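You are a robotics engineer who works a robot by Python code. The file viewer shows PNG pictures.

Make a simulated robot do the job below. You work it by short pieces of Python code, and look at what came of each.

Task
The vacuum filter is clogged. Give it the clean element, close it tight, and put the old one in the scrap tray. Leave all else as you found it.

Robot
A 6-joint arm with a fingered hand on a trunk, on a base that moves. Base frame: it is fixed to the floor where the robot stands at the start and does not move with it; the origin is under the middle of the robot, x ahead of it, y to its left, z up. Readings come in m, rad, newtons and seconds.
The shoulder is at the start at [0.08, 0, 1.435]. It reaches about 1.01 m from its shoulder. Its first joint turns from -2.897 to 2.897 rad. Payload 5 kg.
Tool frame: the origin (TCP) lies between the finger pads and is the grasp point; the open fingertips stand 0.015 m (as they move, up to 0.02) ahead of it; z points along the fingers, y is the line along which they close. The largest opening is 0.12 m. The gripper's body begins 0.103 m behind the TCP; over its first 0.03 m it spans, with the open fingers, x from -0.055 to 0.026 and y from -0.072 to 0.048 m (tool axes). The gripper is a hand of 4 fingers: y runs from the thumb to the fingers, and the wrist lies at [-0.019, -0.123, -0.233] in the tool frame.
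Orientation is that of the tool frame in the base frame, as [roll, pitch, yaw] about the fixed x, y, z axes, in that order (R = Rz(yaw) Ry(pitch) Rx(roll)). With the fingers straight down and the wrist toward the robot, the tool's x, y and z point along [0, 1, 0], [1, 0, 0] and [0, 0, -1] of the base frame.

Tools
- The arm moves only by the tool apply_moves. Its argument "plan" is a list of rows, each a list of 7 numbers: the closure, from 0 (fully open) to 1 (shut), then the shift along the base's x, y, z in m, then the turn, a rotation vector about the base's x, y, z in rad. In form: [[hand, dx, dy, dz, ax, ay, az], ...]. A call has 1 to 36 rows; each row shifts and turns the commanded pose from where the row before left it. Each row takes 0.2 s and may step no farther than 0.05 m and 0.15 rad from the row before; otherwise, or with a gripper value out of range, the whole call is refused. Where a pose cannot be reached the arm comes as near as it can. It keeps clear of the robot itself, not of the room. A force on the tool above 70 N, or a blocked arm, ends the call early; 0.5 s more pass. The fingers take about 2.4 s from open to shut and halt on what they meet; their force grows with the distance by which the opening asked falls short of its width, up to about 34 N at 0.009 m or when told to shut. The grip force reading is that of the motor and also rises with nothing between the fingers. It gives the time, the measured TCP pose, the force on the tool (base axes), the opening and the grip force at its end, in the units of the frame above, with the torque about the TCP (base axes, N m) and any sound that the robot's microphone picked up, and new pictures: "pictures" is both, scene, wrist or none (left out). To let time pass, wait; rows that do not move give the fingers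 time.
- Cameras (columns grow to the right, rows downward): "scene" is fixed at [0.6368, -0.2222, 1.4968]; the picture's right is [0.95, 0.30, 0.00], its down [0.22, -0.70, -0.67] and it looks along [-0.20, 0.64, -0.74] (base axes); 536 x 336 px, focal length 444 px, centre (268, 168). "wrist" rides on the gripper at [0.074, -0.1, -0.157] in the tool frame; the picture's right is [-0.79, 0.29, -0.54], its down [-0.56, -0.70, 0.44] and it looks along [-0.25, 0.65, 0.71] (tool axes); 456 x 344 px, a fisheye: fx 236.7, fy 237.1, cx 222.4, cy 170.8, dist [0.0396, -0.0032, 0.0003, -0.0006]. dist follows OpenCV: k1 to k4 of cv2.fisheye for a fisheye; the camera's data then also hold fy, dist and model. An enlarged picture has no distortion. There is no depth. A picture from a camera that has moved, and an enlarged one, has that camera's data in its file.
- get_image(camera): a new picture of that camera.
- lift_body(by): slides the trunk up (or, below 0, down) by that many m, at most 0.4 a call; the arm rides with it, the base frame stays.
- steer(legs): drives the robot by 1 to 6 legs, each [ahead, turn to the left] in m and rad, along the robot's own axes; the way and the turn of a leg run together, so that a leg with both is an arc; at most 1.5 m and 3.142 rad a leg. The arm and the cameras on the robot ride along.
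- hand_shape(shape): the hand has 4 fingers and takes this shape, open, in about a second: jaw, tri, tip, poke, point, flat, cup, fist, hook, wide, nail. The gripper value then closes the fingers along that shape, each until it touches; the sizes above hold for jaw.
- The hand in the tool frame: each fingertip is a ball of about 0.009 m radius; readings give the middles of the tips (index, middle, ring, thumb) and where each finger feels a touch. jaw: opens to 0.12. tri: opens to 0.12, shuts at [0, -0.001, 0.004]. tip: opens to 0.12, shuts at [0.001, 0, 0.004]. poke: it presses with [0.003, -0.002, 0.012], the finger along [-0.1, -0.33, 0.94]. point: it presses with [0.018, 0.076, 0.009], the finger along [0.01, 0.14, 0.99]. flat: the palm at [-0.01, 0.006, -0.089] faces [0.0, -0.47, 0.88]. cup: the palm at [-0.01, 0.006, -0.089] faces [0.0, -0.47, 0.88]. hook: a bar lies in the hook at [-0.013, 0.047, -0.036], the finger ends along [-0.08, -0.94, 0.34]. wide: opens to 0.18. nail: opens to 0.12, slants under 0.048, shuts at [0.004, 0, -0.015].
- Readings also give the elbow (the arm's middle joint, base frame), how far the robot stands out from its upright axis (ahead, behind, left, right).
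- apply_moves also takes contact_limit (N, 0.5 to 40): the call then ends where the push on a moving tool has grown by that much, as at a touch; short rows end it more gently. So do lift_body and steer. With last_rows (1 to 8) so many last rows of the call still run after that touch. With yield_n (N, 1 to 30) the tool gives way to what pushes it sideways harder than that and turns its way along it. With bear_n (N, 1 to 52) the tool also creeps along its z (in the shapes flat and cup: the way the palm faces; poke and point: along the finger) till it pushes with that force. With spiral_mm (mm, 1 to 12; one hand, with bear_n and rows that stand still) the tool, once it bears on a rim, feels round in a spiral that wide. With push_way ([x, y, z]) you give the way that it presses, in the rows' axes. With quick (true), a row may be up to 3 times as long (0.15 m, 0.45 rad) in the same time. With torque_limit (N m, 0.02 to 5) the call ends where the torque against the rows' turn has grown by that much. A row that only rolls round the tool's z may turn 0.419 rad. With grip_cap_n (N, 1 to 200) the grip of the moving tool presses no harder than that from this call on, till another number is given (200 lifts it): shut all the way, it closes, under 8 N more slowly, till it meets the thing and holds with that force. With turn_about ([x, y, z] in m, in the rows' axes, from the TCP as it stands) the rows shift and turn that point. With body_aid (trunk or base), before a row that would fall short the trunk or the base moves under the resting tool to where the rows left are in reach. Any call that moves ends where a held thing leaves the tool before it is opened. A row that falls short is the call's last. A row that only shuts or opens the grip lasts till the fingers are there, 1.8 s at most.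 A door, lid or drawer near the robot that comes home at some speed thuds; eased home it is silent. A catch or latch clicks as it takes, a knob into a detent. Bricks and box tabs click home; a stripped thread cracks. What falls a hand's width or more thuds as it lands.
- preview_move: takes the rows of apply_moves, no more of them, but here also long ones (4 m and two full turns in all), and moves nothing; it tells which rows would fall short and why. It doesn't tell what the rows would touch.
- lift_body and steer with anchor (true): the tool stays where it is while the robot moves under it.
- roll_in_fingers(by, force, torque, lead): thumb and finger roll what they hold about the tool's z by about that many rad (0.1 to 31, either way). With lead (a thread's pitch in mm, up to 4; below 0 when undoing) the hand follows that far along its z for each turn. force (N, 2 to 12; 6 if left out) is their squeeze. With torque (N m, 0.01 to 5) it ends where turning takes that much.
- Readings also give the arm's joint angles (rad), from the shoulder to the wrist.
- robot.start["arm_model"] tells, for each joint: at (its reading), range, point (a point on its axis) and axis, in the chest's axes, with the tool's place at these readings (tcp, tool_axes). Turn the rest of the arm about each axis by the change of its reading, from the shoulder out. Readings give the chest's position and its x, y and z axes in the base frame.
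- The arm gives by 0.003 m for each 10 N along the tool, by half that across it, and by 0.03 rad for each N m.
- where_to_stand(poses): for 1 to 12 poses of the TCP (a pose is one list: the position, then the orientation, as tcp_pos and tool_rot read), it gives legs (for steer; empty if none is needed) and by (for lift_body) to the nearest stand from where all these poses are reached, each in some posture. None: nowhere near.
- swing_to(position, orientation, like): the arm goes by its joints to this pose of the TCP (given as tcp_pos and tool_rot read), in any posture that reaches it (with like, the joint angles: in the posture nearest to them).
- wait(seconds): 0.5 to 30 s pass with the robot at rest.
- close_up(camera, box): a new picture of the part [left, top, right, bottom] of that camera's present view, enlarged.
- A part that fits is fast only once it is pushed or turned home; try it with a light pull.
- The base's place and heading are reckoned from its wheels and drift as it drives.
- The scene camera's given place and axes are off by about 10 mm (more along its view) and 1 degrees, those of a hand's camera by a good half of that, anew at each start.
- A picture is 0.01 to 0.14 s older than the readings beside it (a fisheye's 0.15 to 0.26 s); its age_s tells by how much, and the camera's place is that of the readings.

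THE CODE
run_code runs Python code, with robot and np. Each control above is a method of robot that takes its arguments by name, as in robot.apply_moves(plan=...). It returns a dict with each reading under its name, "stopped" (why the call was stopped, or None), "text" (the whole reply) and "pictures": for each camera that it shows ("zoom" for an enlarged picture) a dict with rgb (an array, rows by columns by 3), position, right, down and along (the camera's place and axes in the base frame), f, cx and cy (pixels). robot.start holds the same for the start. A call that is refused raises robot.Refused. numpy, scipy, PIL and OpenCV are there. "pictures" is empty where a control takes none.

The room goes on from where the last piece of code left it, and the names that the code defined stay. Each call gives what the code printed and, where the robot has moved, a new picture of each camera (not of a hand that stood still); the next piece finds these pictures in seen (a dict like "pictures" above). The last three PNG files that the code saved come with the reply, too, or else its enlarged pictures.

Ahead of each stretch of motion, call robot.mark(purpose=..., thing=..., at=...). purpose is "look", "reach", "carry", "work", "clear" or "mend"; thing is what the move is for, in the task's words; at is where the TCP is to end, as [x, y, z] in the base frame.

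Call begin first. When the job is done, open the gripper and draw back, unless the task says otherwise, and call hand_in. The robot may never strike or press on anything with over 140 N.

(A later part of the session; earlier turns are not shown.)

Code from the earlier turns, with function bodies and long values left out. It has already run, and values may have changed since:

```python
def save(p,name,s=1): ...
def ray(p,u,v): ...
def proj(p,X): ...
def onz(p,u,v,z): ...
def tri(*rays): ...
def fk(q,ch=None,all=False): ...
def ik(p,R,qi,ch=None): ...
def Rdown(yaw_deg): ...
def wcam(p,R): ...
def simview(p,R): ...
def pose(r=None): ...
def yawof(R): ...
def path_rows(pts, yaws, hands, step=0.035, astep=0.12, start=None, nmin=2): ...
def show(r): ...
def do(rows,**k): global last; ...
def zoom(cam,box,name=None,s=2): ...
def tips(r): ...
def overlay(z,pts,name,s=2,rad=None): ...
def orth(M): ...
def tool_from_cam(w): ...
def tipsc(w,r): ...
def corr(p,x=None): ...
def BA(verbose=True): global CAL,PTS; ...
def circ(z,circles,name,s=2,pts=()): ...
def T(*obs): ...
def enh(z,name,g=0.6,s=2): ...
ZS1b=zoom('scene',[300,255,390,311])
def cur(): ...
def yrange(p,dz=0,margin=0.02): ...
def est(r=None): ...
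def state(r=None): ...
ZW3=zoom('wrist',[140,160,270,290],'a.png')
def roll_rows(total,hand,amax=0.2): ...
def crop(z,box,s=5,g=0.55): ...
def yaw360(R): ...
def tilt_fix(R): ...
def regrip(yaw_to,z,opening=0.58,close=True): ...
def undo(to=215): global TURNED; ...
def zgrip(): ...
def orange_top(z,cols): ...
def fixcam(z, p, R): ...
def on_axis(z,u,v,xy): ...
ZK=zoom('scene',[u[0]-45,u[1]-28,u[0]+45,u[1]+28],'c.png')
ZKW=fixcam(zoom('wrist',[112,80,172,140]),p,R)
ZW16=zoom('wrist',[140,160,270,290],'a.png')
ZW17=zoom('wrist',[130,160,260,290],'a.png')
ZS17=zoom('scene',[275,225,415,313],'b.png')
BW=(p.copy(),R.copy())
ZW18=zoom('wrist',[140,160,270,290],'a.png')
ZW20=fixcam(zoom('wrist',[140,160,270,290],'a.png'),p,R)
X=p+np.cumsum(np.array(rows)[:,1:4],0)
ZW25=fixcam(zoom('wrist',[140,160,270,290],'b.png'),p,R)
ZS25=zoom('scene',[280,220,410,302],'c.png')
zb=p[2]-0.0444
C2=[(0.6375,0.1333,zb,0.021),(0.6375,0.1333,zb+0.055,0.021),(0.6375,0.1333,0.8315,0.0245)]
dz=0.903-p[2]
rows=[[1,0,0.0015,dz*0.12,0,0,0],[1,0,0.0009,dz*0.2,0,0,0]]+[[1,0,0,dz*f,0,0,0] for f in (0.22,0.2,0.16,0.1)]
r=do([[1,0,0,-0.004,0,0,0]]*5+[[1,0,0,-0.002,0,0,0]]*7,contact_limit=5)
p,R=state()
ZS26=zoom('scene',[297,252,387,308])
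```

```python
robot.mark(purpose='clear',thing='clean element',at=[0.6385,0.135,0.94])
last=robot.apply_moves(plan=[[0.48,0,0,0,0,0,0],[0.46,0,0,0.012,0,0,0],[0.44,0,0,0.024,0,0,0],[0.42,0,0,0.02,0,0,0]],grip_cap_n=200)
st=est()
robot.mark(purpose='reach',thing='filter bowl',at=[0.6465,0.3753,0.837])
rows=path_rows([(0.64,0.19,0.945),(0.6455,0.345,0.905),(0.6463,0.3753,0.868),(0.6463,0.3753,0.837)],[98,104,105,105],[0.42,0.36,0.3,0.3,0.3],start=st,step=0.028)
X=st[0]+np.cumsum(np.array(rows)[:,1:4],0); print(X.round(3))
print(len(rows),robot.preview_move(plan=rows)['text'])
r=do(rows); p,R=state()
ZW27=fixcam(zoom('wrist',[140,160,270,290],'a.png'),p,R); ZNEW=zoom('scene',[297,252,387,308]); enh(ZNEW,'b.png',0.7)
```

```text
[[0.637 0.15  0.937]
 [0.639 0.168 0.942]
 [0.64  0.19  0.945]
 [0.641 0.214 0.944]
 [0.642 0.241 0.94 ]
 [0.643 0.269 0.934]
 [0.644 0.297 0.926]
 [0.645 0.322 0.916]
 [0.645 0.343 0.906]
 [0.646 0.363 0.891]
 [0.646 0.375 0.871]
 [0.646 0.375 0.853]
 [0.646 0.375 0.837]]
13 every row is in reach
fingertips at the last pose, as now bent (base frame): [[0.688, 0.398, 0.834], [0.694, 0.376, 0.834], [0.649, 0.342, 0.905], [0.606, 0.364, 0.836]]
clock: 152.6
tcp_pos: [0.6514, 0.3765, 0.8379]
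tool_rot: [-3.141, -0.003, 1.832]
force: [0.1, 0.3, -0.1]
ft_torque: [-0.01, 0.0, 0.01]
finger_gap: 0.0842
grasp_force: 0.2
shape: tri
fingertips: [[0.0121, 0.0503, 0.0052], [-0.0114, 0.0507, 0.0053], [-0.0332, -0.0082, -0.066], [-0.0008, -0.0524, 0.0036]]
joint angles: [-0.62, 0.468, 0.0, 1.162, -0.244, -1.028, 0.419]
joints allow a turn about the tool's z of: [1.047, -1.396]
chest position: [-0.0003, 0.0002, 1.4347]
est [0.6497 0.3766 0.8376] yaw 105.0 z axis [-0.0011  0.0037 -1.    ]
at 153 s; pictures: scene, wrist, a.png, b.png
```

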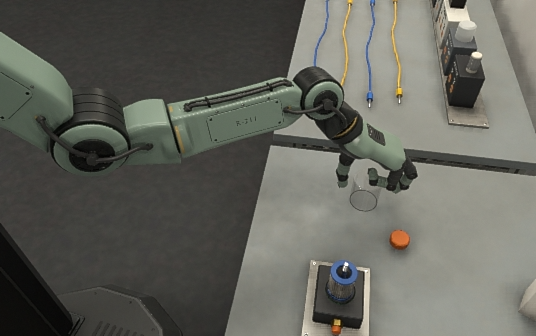

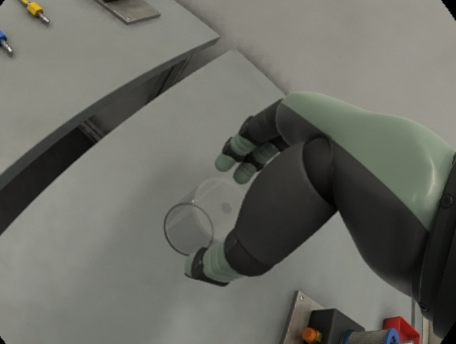

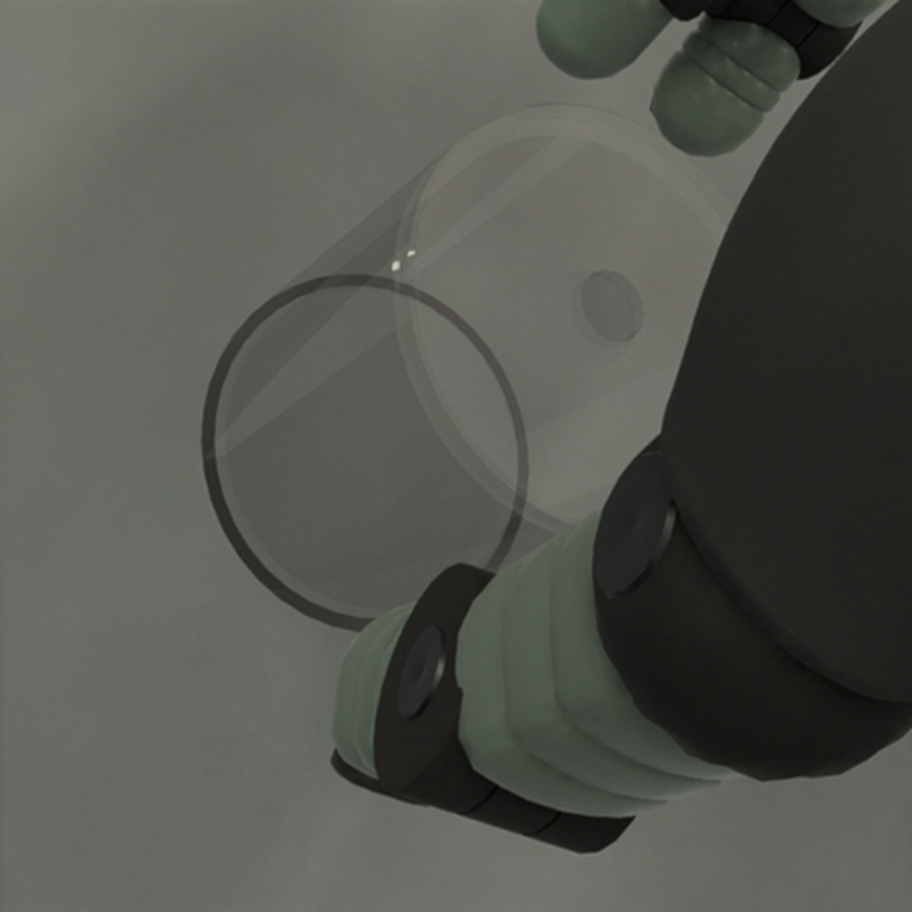

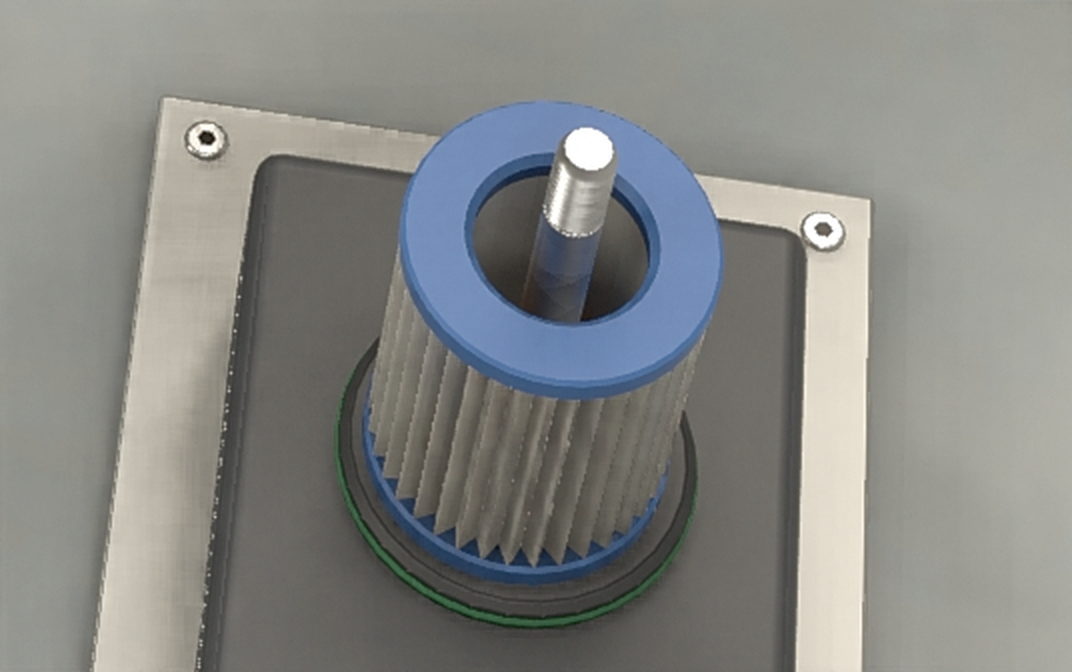

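```python
ztop=0.780+0.0685
h=onz(corr(ZW27),611/2,306/2,ztop); h0=onz(corr(fixcam(ZW18,*BW)),629/2,287/2,ztop)
d=(h-p)-(h0-BW[0]); print(h,h0,d)
d=np.array([d[0],d[1],0.8369-p[2]])
r=do([[0.42]+list(d)+[0,0,0]]+[[1,0,0,0,0,0,0]]*3,grip_cap_n=22); p,R=state(); BG2=(p.copy(),R.copy())
ZW28=fixcam(zoom('wrist',[140,160,270,290],'a.png'),p,R)
robot.mark(purpose='carry',thing='filter bowl',at=[0.6375,0.1333,0.8845])
rows=path_rows([(0.646,0.37,0.875),(0.642,0.27,0.97),(0.6385,0.17,0.993),(0.6374,0.1333,0.983)],[105]*4,1.0,start=(p,R),step=0.026)
X=p+np.cumsum(np.array(rows)[:,1:4],0); print(X.round(3))
print(len(rows),robot.preview_move(plan=rows)['text'])
r=do(rows); p,R=state()
ZW29=fixcam(zoom('wrist',[130,160,260,290],'b.png'),p,R); ZS29=zoom('scene',[275,225,415,313],'c.png')
```

```text
[0.6474 0.3759 0.8485] [0.6481 0.3746 0.8485] [-0.0036  0.0002 -0.0007]
clock: 154.9
tcp_pos: [0.6461, 0.3765, 0.8361]
tool_rot: [-3.141, -0.003, 1.832]
force: [0.2, 0.4, -0.2]
mean force: [0.28, 0.26, 0.07]
ft_torque: [0.04, 0.0, 0.0]
finger_gap: 0.0474
grasp_force: 22.2
shape: tri
fingertips: [[0.0112, 0.031, 0.0046], [-0.0117, 0.0304, 0.0041], [-0.0329, -0.008, -0.072], [-0.0006, -0.0373, 0.0028]]
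touch: [[0.0099, 0.0246, 0.0055], [-0.0094, 0.0247, 0.0039], -, [0.0002, -0.0301, 0.0025]]
joint angles: [-0.623, 0.459, 0.0, 1.173, -0.246, -1.031, 0.422]
joints allow a turn about the tool's z of: [1.047, -1.396]
chest position: [-0.0004, 0.0, 1.4346]
est [0.6457 0.3762 0.8367] yaw 105.0 z axis [-0.0009  0.0037 -1.    ]
[[0.646 0.375 0.852]
 [0.646 0.372 0.869]
 [0.646 0.366 0.886]
 [0.646 0.355 0.904]
 [0.645 0.339 0.923]
 [0.644 0.319 0.941]
 [0.643 0.297 0.956]
 [0.642 0.275 0.968]
 [0.641 0.252 0.976]
 [0.64  0.229 0.984]
 [0.64  0.205 0.989]
 [0.639 0.183 0.992]
 [0.638 0.164 0.993]
 [0.638 0.147 0.988]
 [0.637 0.133 0.983]]
15 every row is in reach
fingertips at the last pose, as now bent (base frame): [[0.664, 0.152, 0.979], [0.669, 0.131, 0.98], [0.637, 0.099, 1.056], [0.601, 0.124, 0.981]]
clock: 158.3
tcp_pos: [0.6366, 0.1326, 0.984]
tool_rot: [3.141, 0.002, 1.832]
force: [-0.5, -0.6, -0.4]
ft_torque: [-0.01, 0.01, 0.03]
finger_gap: 0.047
grasp_force: 22.2
shape: tri
fingertips: [[0.0125, 0.0311, 0.0047], [-0.0116, 0.0318, 0.0039], [-0.0341, -0.0054, -0.078], [-0.0006, -0.0373, 0.0028]]
touch: [[0.0102, 0.0243, 0.0052], [-0.0092, 0.0263, 0.0043], -, [0.0004, -0.0296, 0.004]]
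joint angles: [-0.185, 0.279, 0.0, 1.901, 0.044, -1.534, -0.065]
joints allow a turn about the tool's z of: [1.396, -1.571]
chest position: [-0.0003, -0.0005, 1.4346]
est [0.6367 0.1325 0.9845] yaw 105.0 z axis [ 0.0019 -0.0016 -1.    ]
at 158 s; pictures: scene, wrist, a.png, b.png, c.png
```

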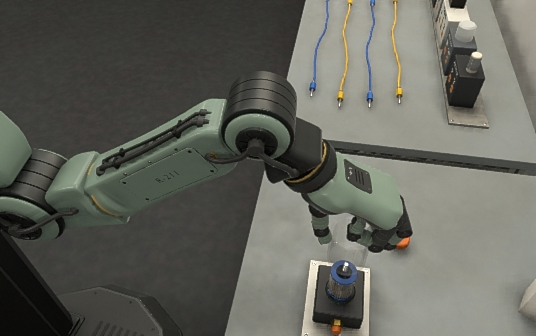

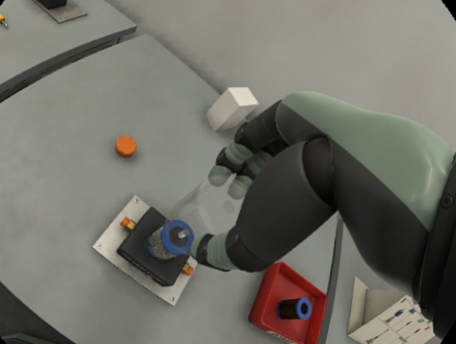

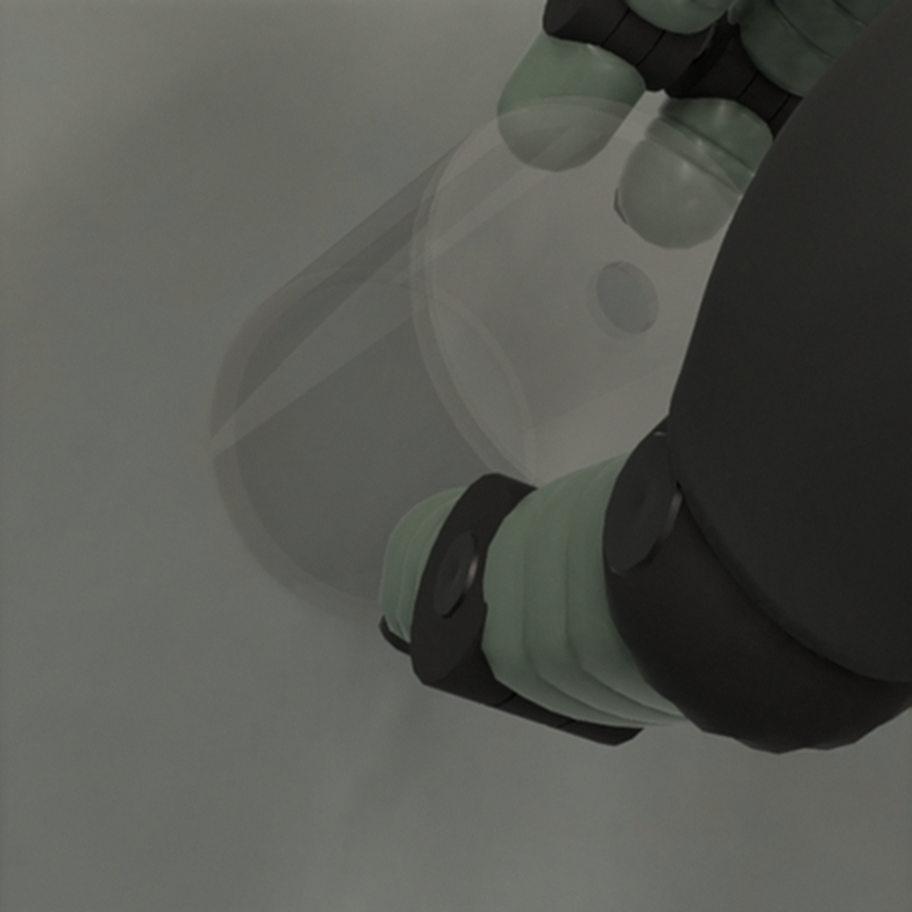

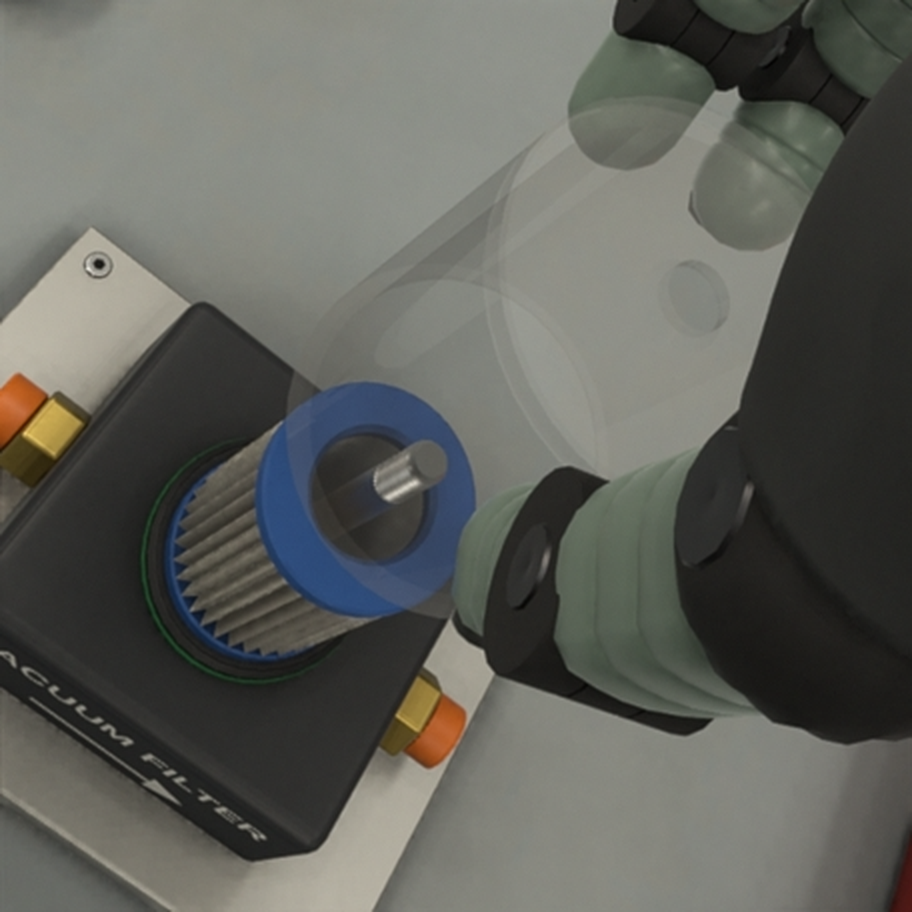

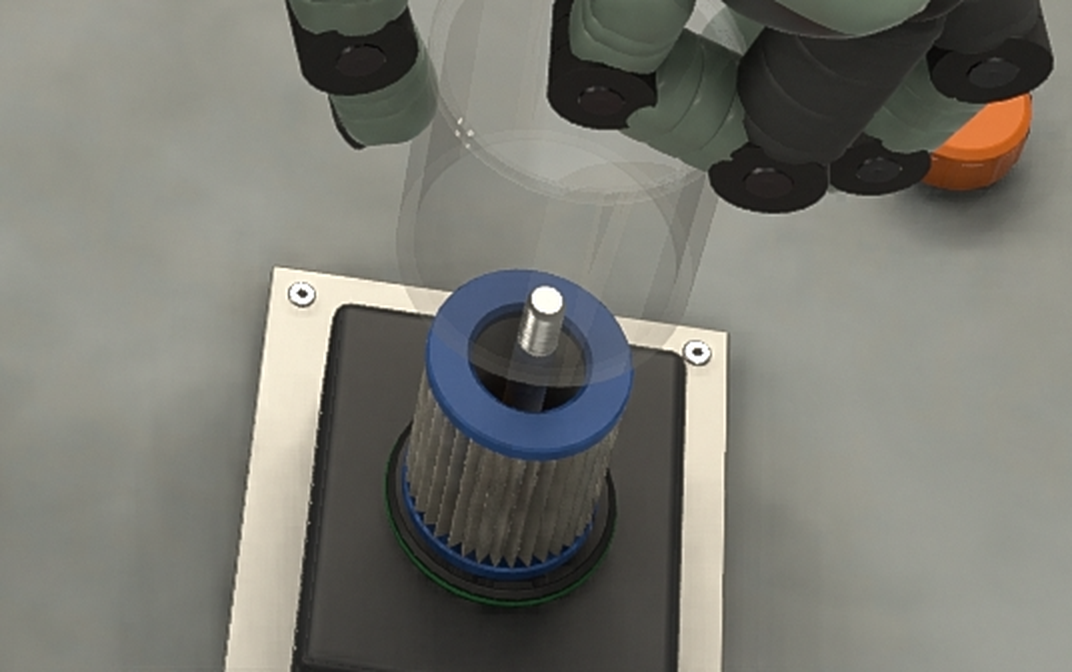

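```python
def offs(Z,hole,rod,ztcp,dh=0.0118):
    a=onz(corr(Z),hole[0]/2,hole[1]/2,ztcp+dh); b=onz(corr(Z),rod[0]/2,rod[1]/2,0.9118); return a,b,(b-a)[:2]
print('now',offs(ZW29,(696,296),(429,461),p[2]))
print('then',offs(ZW17,(697,285),(412,456),0.9916))
print('scene now',onz(corr(ZS29),545.5/2,258/2,p[2]-0.0567),'then',onz(corr(ZS17),556.5/2,242.5/2,0.9916-0.0567), 'rod',onz(corr(ZS29),547/2,300/2,0.9118))
```

```text
now (array([0.6361, 0.1312, 0.9963]), array([0.6374, 0.1285, 0.9118]), array([ 0.0013, -0.0028]))
then (array([0.6391, 0.1323, 1.0034]), array([0.6408, 0.131 , 0.9118]), array([ 0.0017, -0.0013]))
scene now [0.6352 0.1323 0.9278] then [0.6366 0.1318 0.9349] rod [0.6373 0.133  0.9118]
at 158 s; pictures: none, as the robot has not moved
```

```python
dz=0.906-p[2]
rows=[[1,0.0006,-0.0002,dz*0.12,0,0,0],[1,0.0004,-0.0002,dz*0.2,0,0,0]]+[[1,0,0,dz*f,0,0,0] for f in (0.2,0.18,0.14,0.1,0.06)]
r=do(rows); p,R=state()
ZW30=fixcam(zoom('wrist',[195,175,255,235],'a.png'),p,R); ZS30=zoom('scene',[297,252,387,308]); enh(ZS30,'b.png',0.7)
ZW30b=fixcam(zoom('wrist',[140,160,270,290],'c.png'),p,R)
```

```text
clock: 160.2
tcp_pos: [0.6398, 0.1334, 0.9047]
tool_rot: [-3.14, 0.004, 1.832]
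force: [0.6, 0.1, -0.4]
ft_torque: [-0.01, 0.0, 0.04]
finger_gap: 0.047
grasp_force: 22.3
shape: tri
fingertips: [[0.0125, 0.0311, 0.0047], [-0.0116, 0.0318, 0.0039], [-0.0341, -0.0054, -0.078], [-0.0006, -0.0373, 0.0028]]
touch: [[0.0095, 0.0262, 0.0056], [-0.0102, 0.026, 0.0036], -, [-0.0002, -0.0294, 0.0027]]
joint angles: [-0.185, 0.211, 0.0, 1.749, 0.044, -1.316, -0.075]
joints allow a turn about the tool's z of: [1.92, -2.443]
chest position: [-0.0004, -0.0001, 1.4346]
est [0.639  0.1328 0.9049] yaw 105.0 z axis [ 0.001  -0.0041 -1.    ]
at 160 s; pictures: scene, wrist, a.png, b.png, c.png
```

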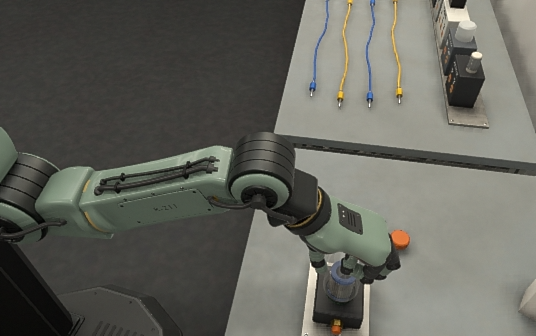

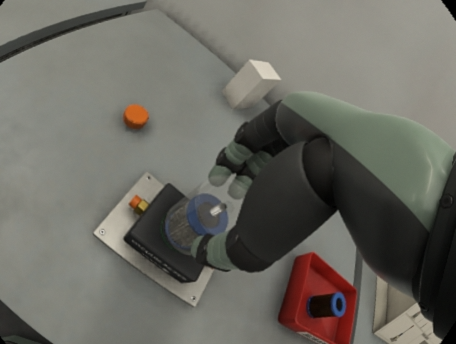

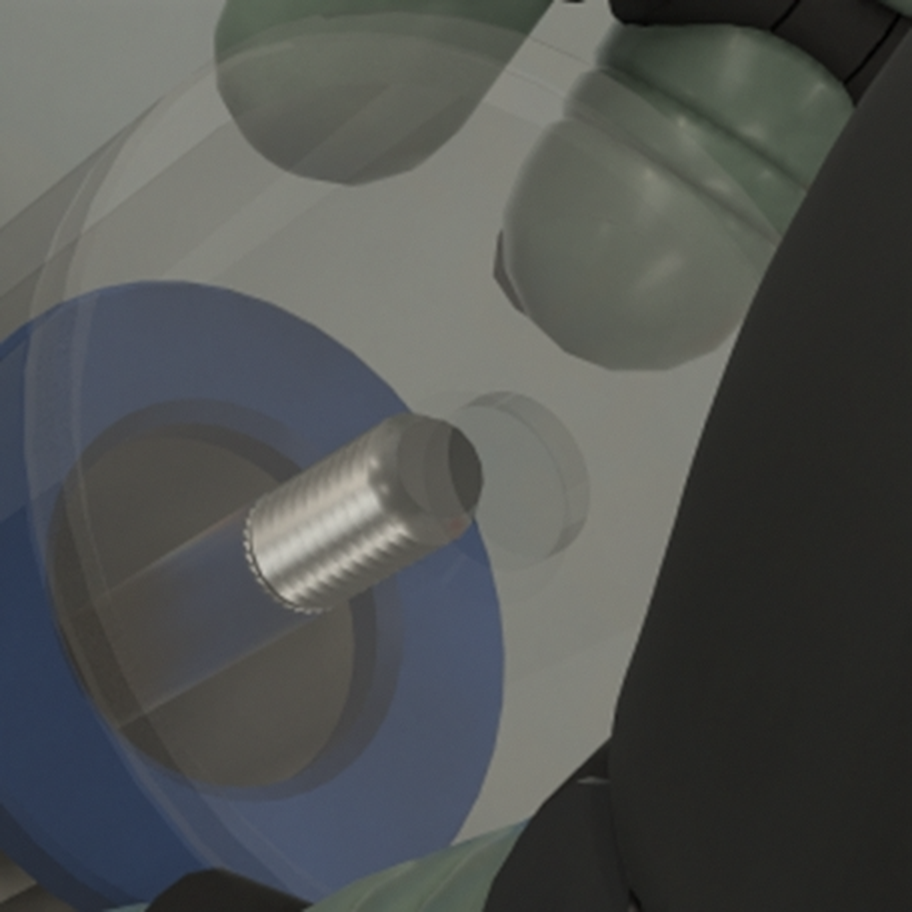

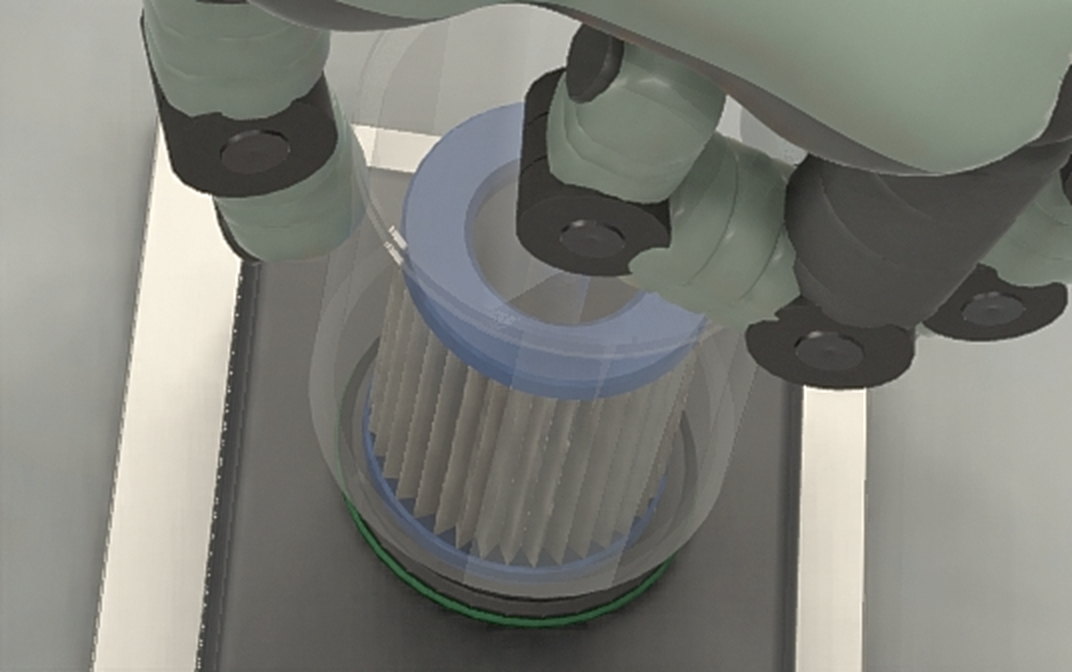

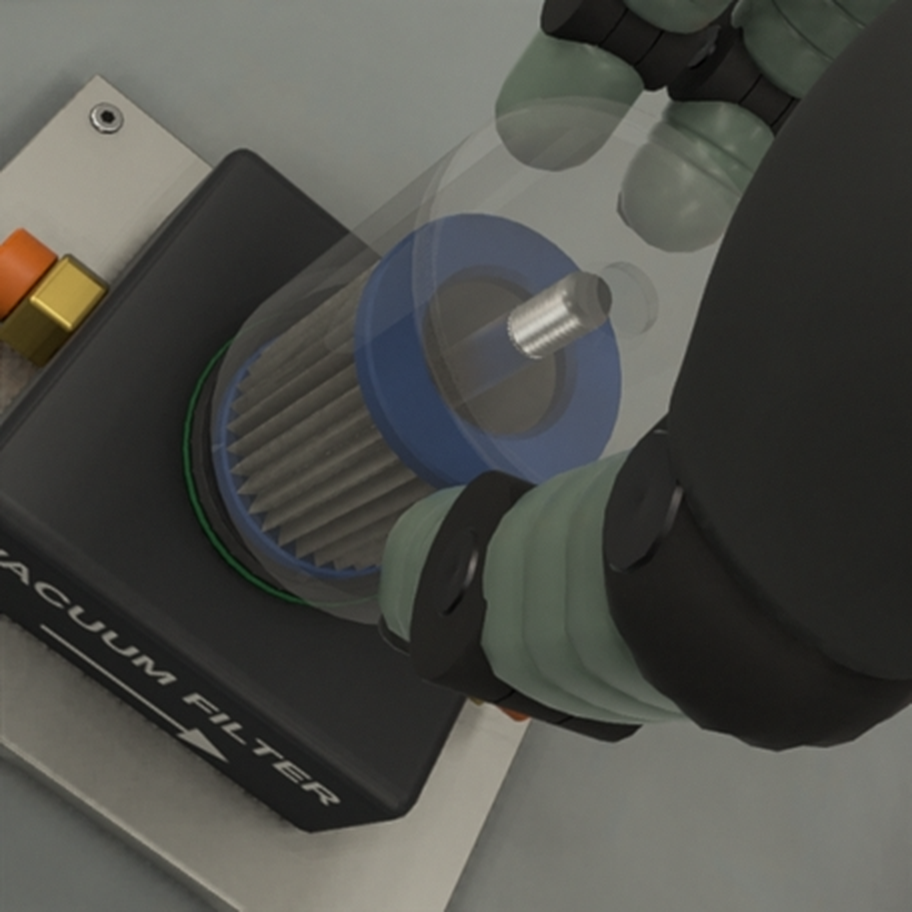

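```python
for dh in (0.0108,0.0118,0.0128): print(dh,offs(ZW30,(519,479),(437,470),p[2],dh))
print(offs(ZW16,(630,286),(696,241),0.8845))
zb=p[2]-0.0567
circ(ZS30,[(0.637,0.1328,zb,0.0287),(0.637,0.1328,0.8315,0.0245),(0.637,0.1328,zb+0.068,0.0287)],'a.png')
circ(ZS1b,[(0.637,0.1328,0.828,0.0287),(0.637,0.1328,0.8315,0.0245),(0.637,0.1328,0.896,0.0287)],'b.png')
```

```text
0.0108 (array([0.6395, 0.1308, 0.9157]), array([0.6388, 0.1339, 0.9118]), array([-0.0007,  0.003 ]))
0.0118 (array([0.6387, 0.1311, 0.9167]), array([0.6388, 0.1339, 0.9118]), array([0.0001, 0.0028]))
0.0128 (array([0.6379, 0.1314, 0.9177]), array([0.6388, 0.1339, 0.9118]), array([0.0009, 0.0025]))
(array([0.6395, 0.1309, 0.8963]), array([0.6391, 0.1318, 0.9118]), array([-0.0004,  0.0009]))
at 160 s; pictures: a.png, b.png
```

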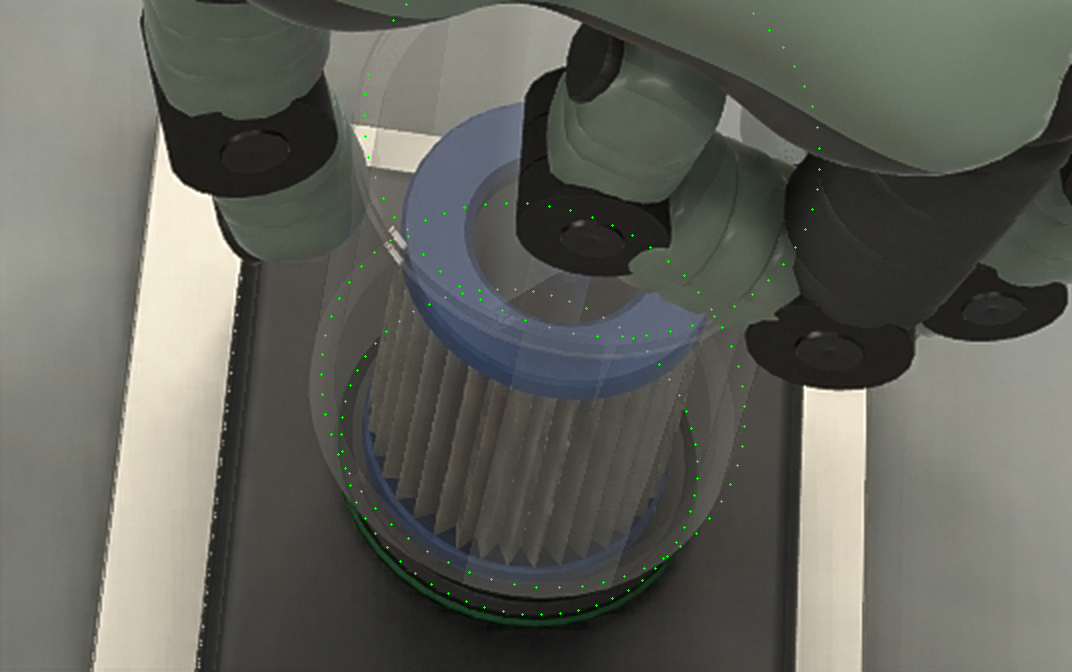

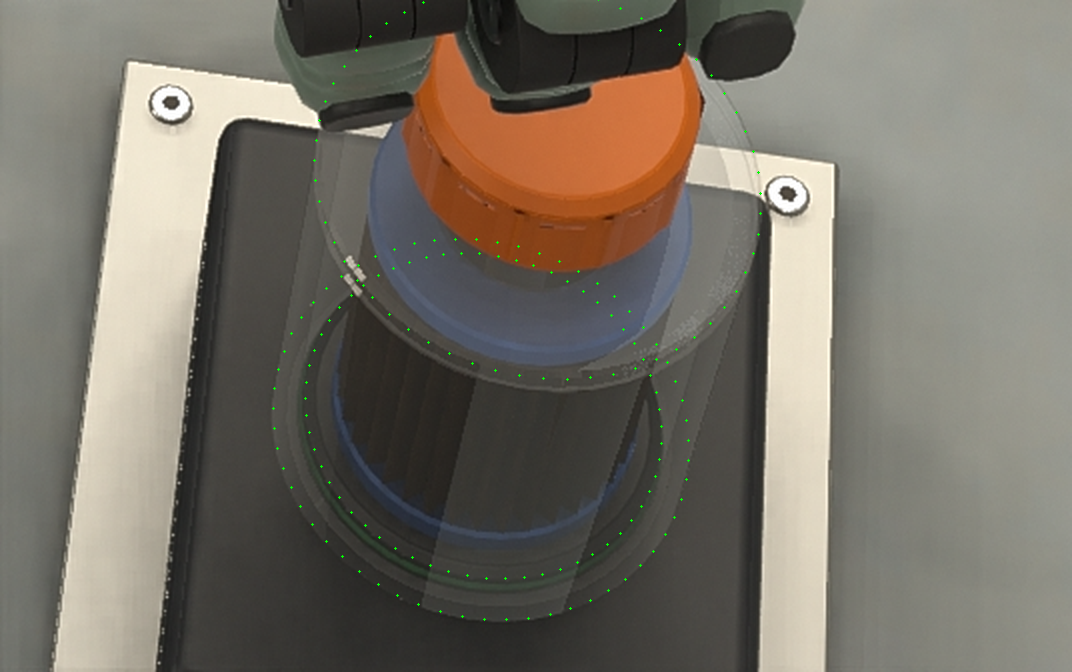

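```python
r=do([[1,0.0007,0.0021,0,0,0,0]]+[[1,0,0,-0.002,0,0,0]]*3+[[1,0,0,-0.003,0,0,0]]*3+[[1,0,0,-0.0015,0,0,0]]*7,contact_limit=6); p,R=state()
ZW31=fixcam(zoom('wrist',[140,160,270,290],'a.png'),p,R); ZS31=zoom('scene',[297,255,387,311])
circ(ZS31,[(0.637,0.1328,0.828,0.0287),(0.637,0.1328,0.896,0.0287)],'b.png')
```

```text
clock: 163.7
tcp_pos: [0.6386, 0.1345, 0.8832]
tool_rot: [-3.14, 0.004, 1.832]
force: [1.1, -0.2, 0.3]
ft_torque: [-0.02, 0.02, 0.0]
finger_gap: 0.0471
grasp_force: 21.6
shape: tri
fingertips: [[0.0125, 0.0311, 0.0047], [-0.0116, 0.0318, 0.0039], [-0.0341, -0.0054, -0.078], [-0.0006, -0.0373, 0.0028]]
touch: [[0.0095, 0.0248, 0.0049], [-0.0094, 0.0263, 0.0039], -, [-0.0004, -0.0303, 0.0029]]
joint angles: [-0.19, 0.201, 0.0, 1.702, 0.04, -1.257, -0.073]
joints allow a turn about the tool's z of: [2.618, -2.269]
chest position: [-0.0007, -0.0002, 1.4346]
stopped in row 14: the force on the tool changed by as much as was asked; the commanded pose now lies on the row's line, as far along as the tool got
est [0.6384 0.1345 0.8845] yaw 105.0 z axis [ 0.0018 -0.0045 -1.    ]
at 164 s; pictures: scene, wrist, a.png, b.png
```

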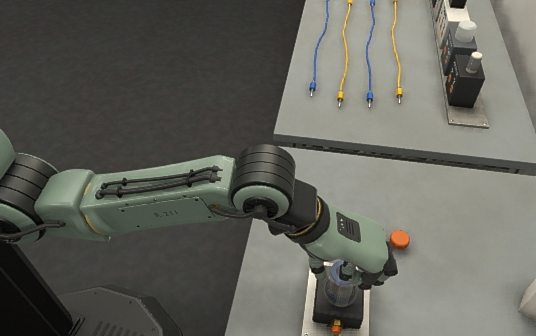

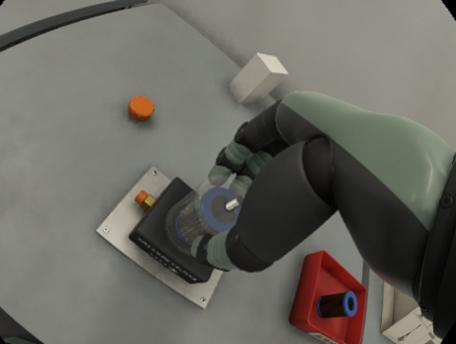

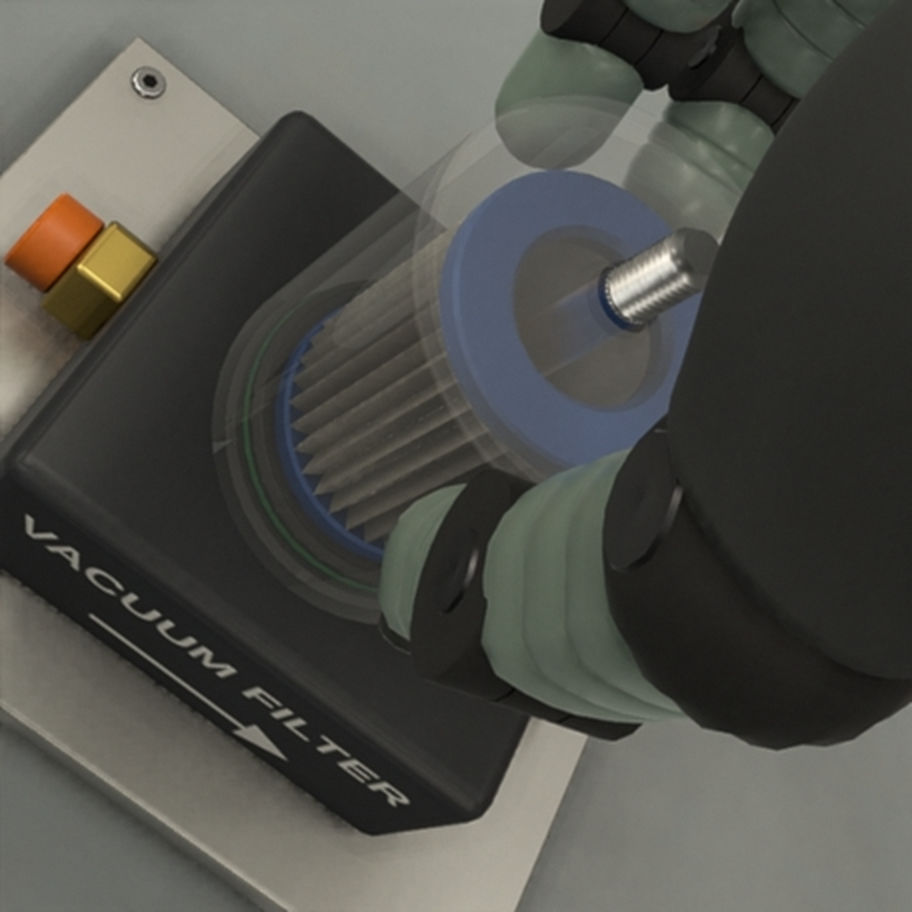

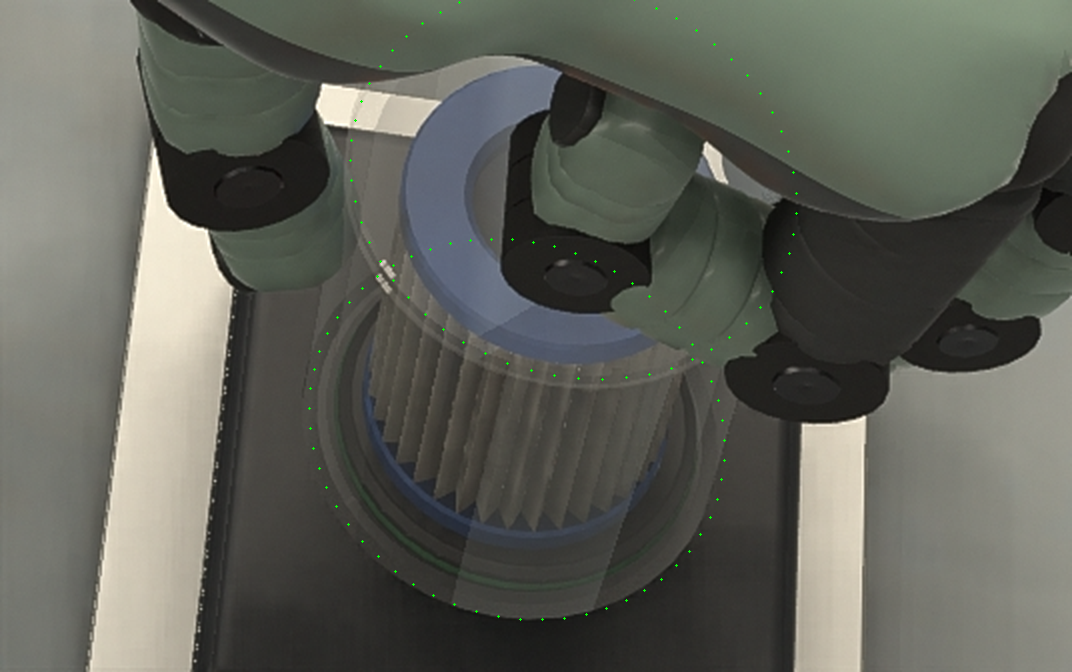

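```python
robot.mark(purpose='clear',thing='filter bowl',at=[0.6384,0.1345,0.94])
last=robot.apply_moves(plan=[[0.36,0,0,0,0,0,0],[0.36,0,0,0.012,0,0,0],[0.36,0,0,0.024,0,0,0],[0.36,0,0,0.018,0,0,0]],grip_cap_n=200)
st=est()
robot.mark(purpose='reach',thing='filter knob nut',at=[0.7253,0.289,0.7985])
rows=path_rows([(0.665,0.18,0.942),(0.715,0.27,0.885),(0.7253,0.289,0.84),(0.7253,0.289,0.803)],[107,112,115,115],[0.36,0.42,0.5,0.52,0.52],start=st,step=0.028)
X=st[0]+np.cumsum(np.array(rows)[:,1:4],0); print(X.round(3))
print(len(rows),robot.preview_move(plan=rows)['text'])
r=do(rows); p,R=state()
ZW32=fixcam(zoom('wrist',[160,160,270,270],'a.png'),p,R); ZS32=zoom('scene',[297,252,387,308])
circ(ZS32,[(0.637,0.1328,0.828,0.0287),(0.637,0.1328,0.896,0.0287)],'b.png')
save(ZKW,'c.png',2)
```

```text
[[0.647 0.149 0.941]
 [0.657 0.166 0.942]
 [0.669 0.186 0.942]
 [0.681 0.209 0.935]
 [0.694 0.232 0.922]
 [0.706 0.253 0.904]
 [0.715 0.27  0.885]
 [0.722 0.283 0.863]
 [0.725 0.289 0.84 ]
 [0.725 0.289 0.82 ]
 [0.725 0.289 0.803]]
11 every row is in reach
fingertips at the last pose, as now bent (base frame): [[0.763, 0.319, 0.798], [0.773, 0.3, 0.798], [0.732, 0.256, 0.869], [0.681, 0.269, 0.799]]
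clock: 168.6
tcp_pos: [0.7254, 0.2896, 0.8026]
tool_rot: [-3.14, -0.001, 2.008]
force: [0.8, 0.7, 0.0]
ft_torque: [-0.01, 0.02, -0.01]
finger_gap: 0.057
grasp_force: 0.0
shape: tri
fingertips: [[0.011, 0.0371, 0.0038], [-0.0118, 0.0377, 0.0051], [-0.0325, -0.0079, -0.0653], [-0.0001, -0.0375, 0.0024]]
joint angles: [-0.384, 0.569, 0.0, 0.888, 0.044, -0.813, -0.072]
joints allow a turn about the tool's z of: [1.047, -0.698]
chest position: [-0.0003, 0.0, 1.4347]
est [0.7255 0.2887 0.8029] yaw 115.0 z axis [-0.0007  0.0001 -1.    ]
at 169 s; pictures: scene, wrist, a.png, b.png, c.png
```

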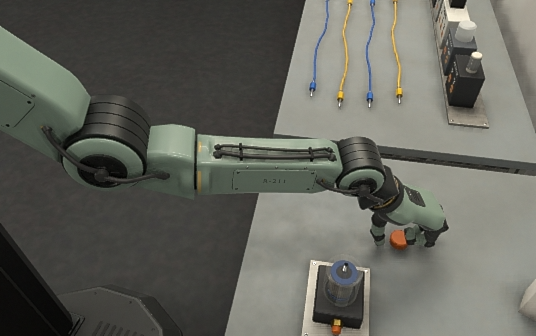

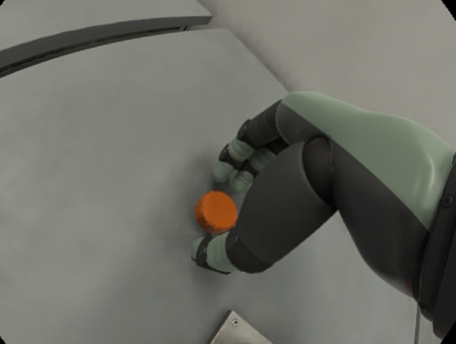

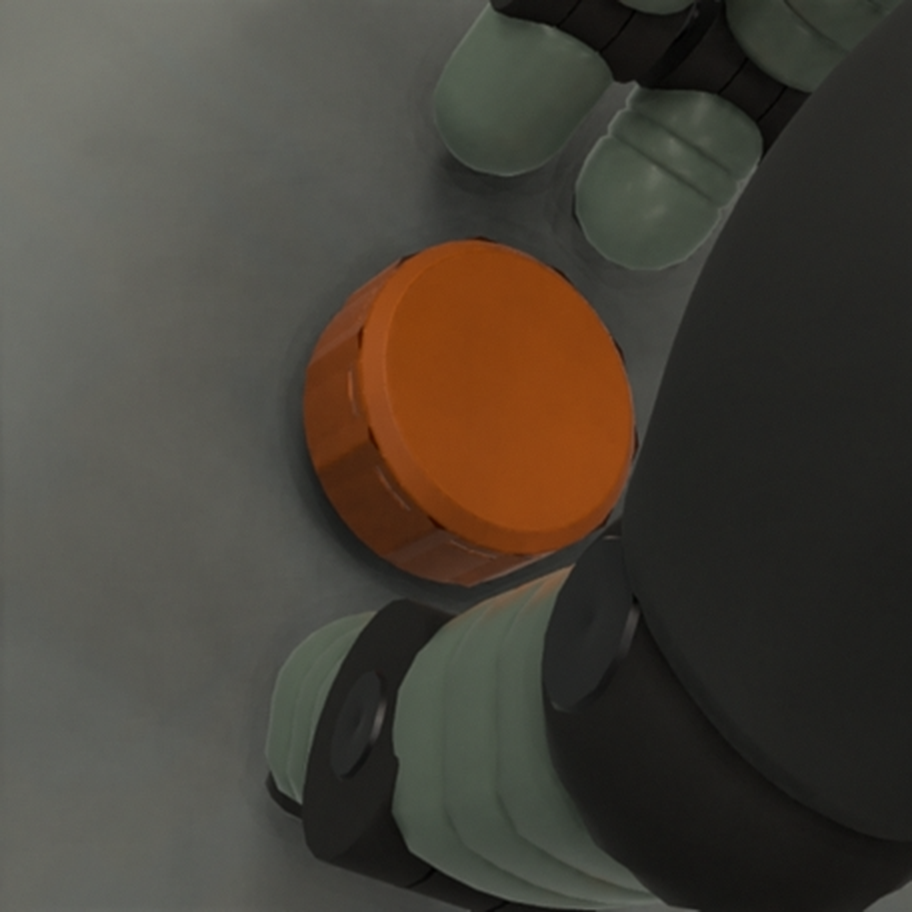

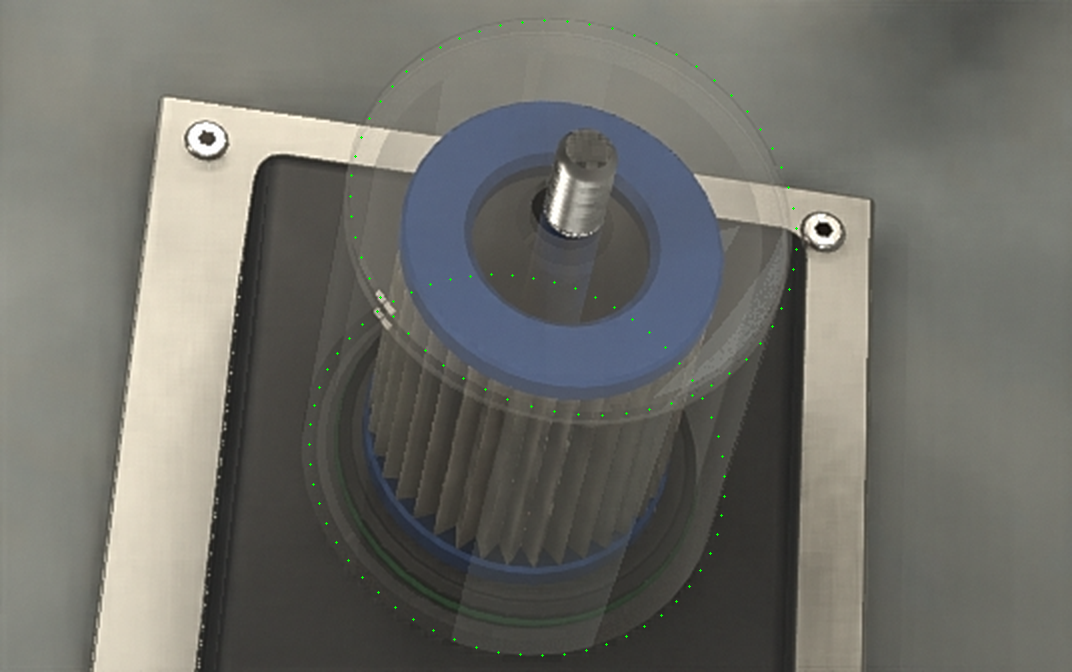

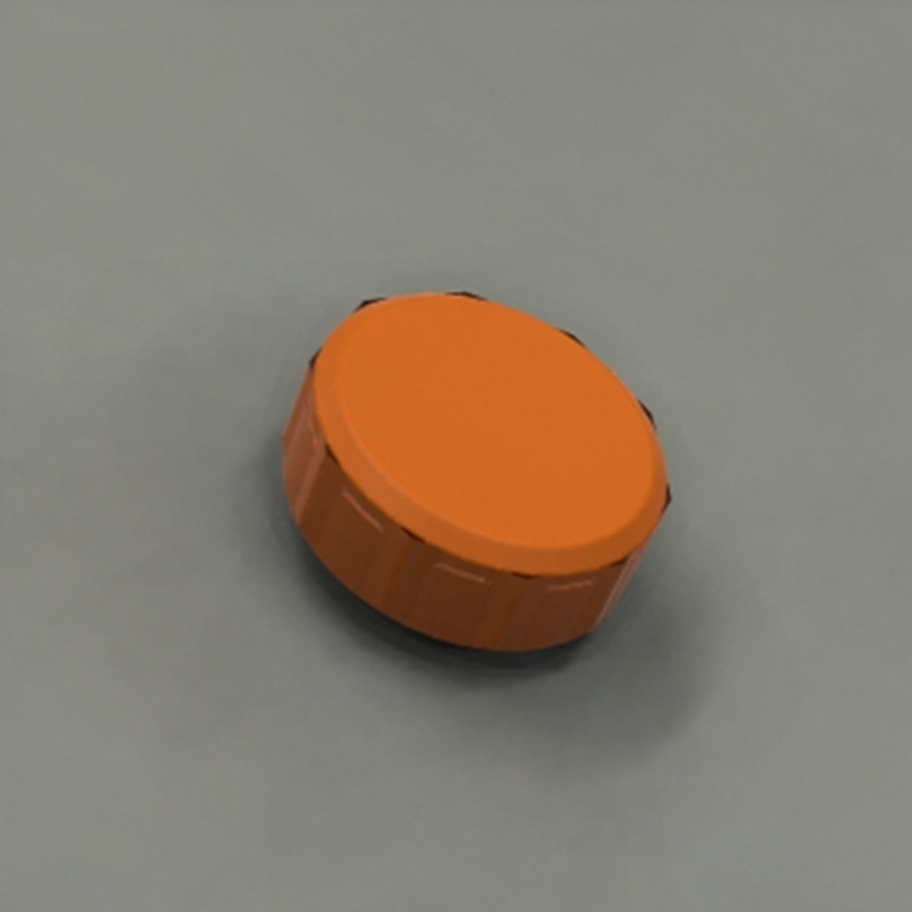

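```python
print(T((ZW32,507,388),(ZK,541,342)),T((ZKW,495,421),(ZK,541,342)),T((ZW32,507,388),(ZKW,495,421)))
for z in (0.800,0.8015,0.803): print(z,onz(corr(ZW32),507/2,388/2,z)-p)
# reference: first grip, knob square on its rod
Z3=fixcam(ZW3,np.array([0.638,0.134,0.9145]),Rdown(16))
circ(Z3,[(0.6381,0.1334,0.918,0.0153),(0.6381,0.1334,0.9025,0.018)],'a.png')
circ(ZW32,[(p[0],p[1],0.8015,0.0153),(p[0],p[1],0.786,0.018)],'b.png')
```

```text
(array([0.726 , 0.2877, 0.8013]), [0.0014207222695833937, 0.0014207222695835507]) (array([0.7247, 0.2854, 0.802 ]), [0.00041363230697345413, 0.00041363230697324434]) (array([0.7303, 0.2879, 0.7962]), [0.0008781032241890126, 0.0008781032241889392])
0.8 [ 0.003  -0.0005 -0.0029]
0.8015 [ 0.0018 -0.0003 -0.0014]
0.803 [ 0.0006 -0.0001  0.0001]
at 169 s; pictures: a.png, b.png
```

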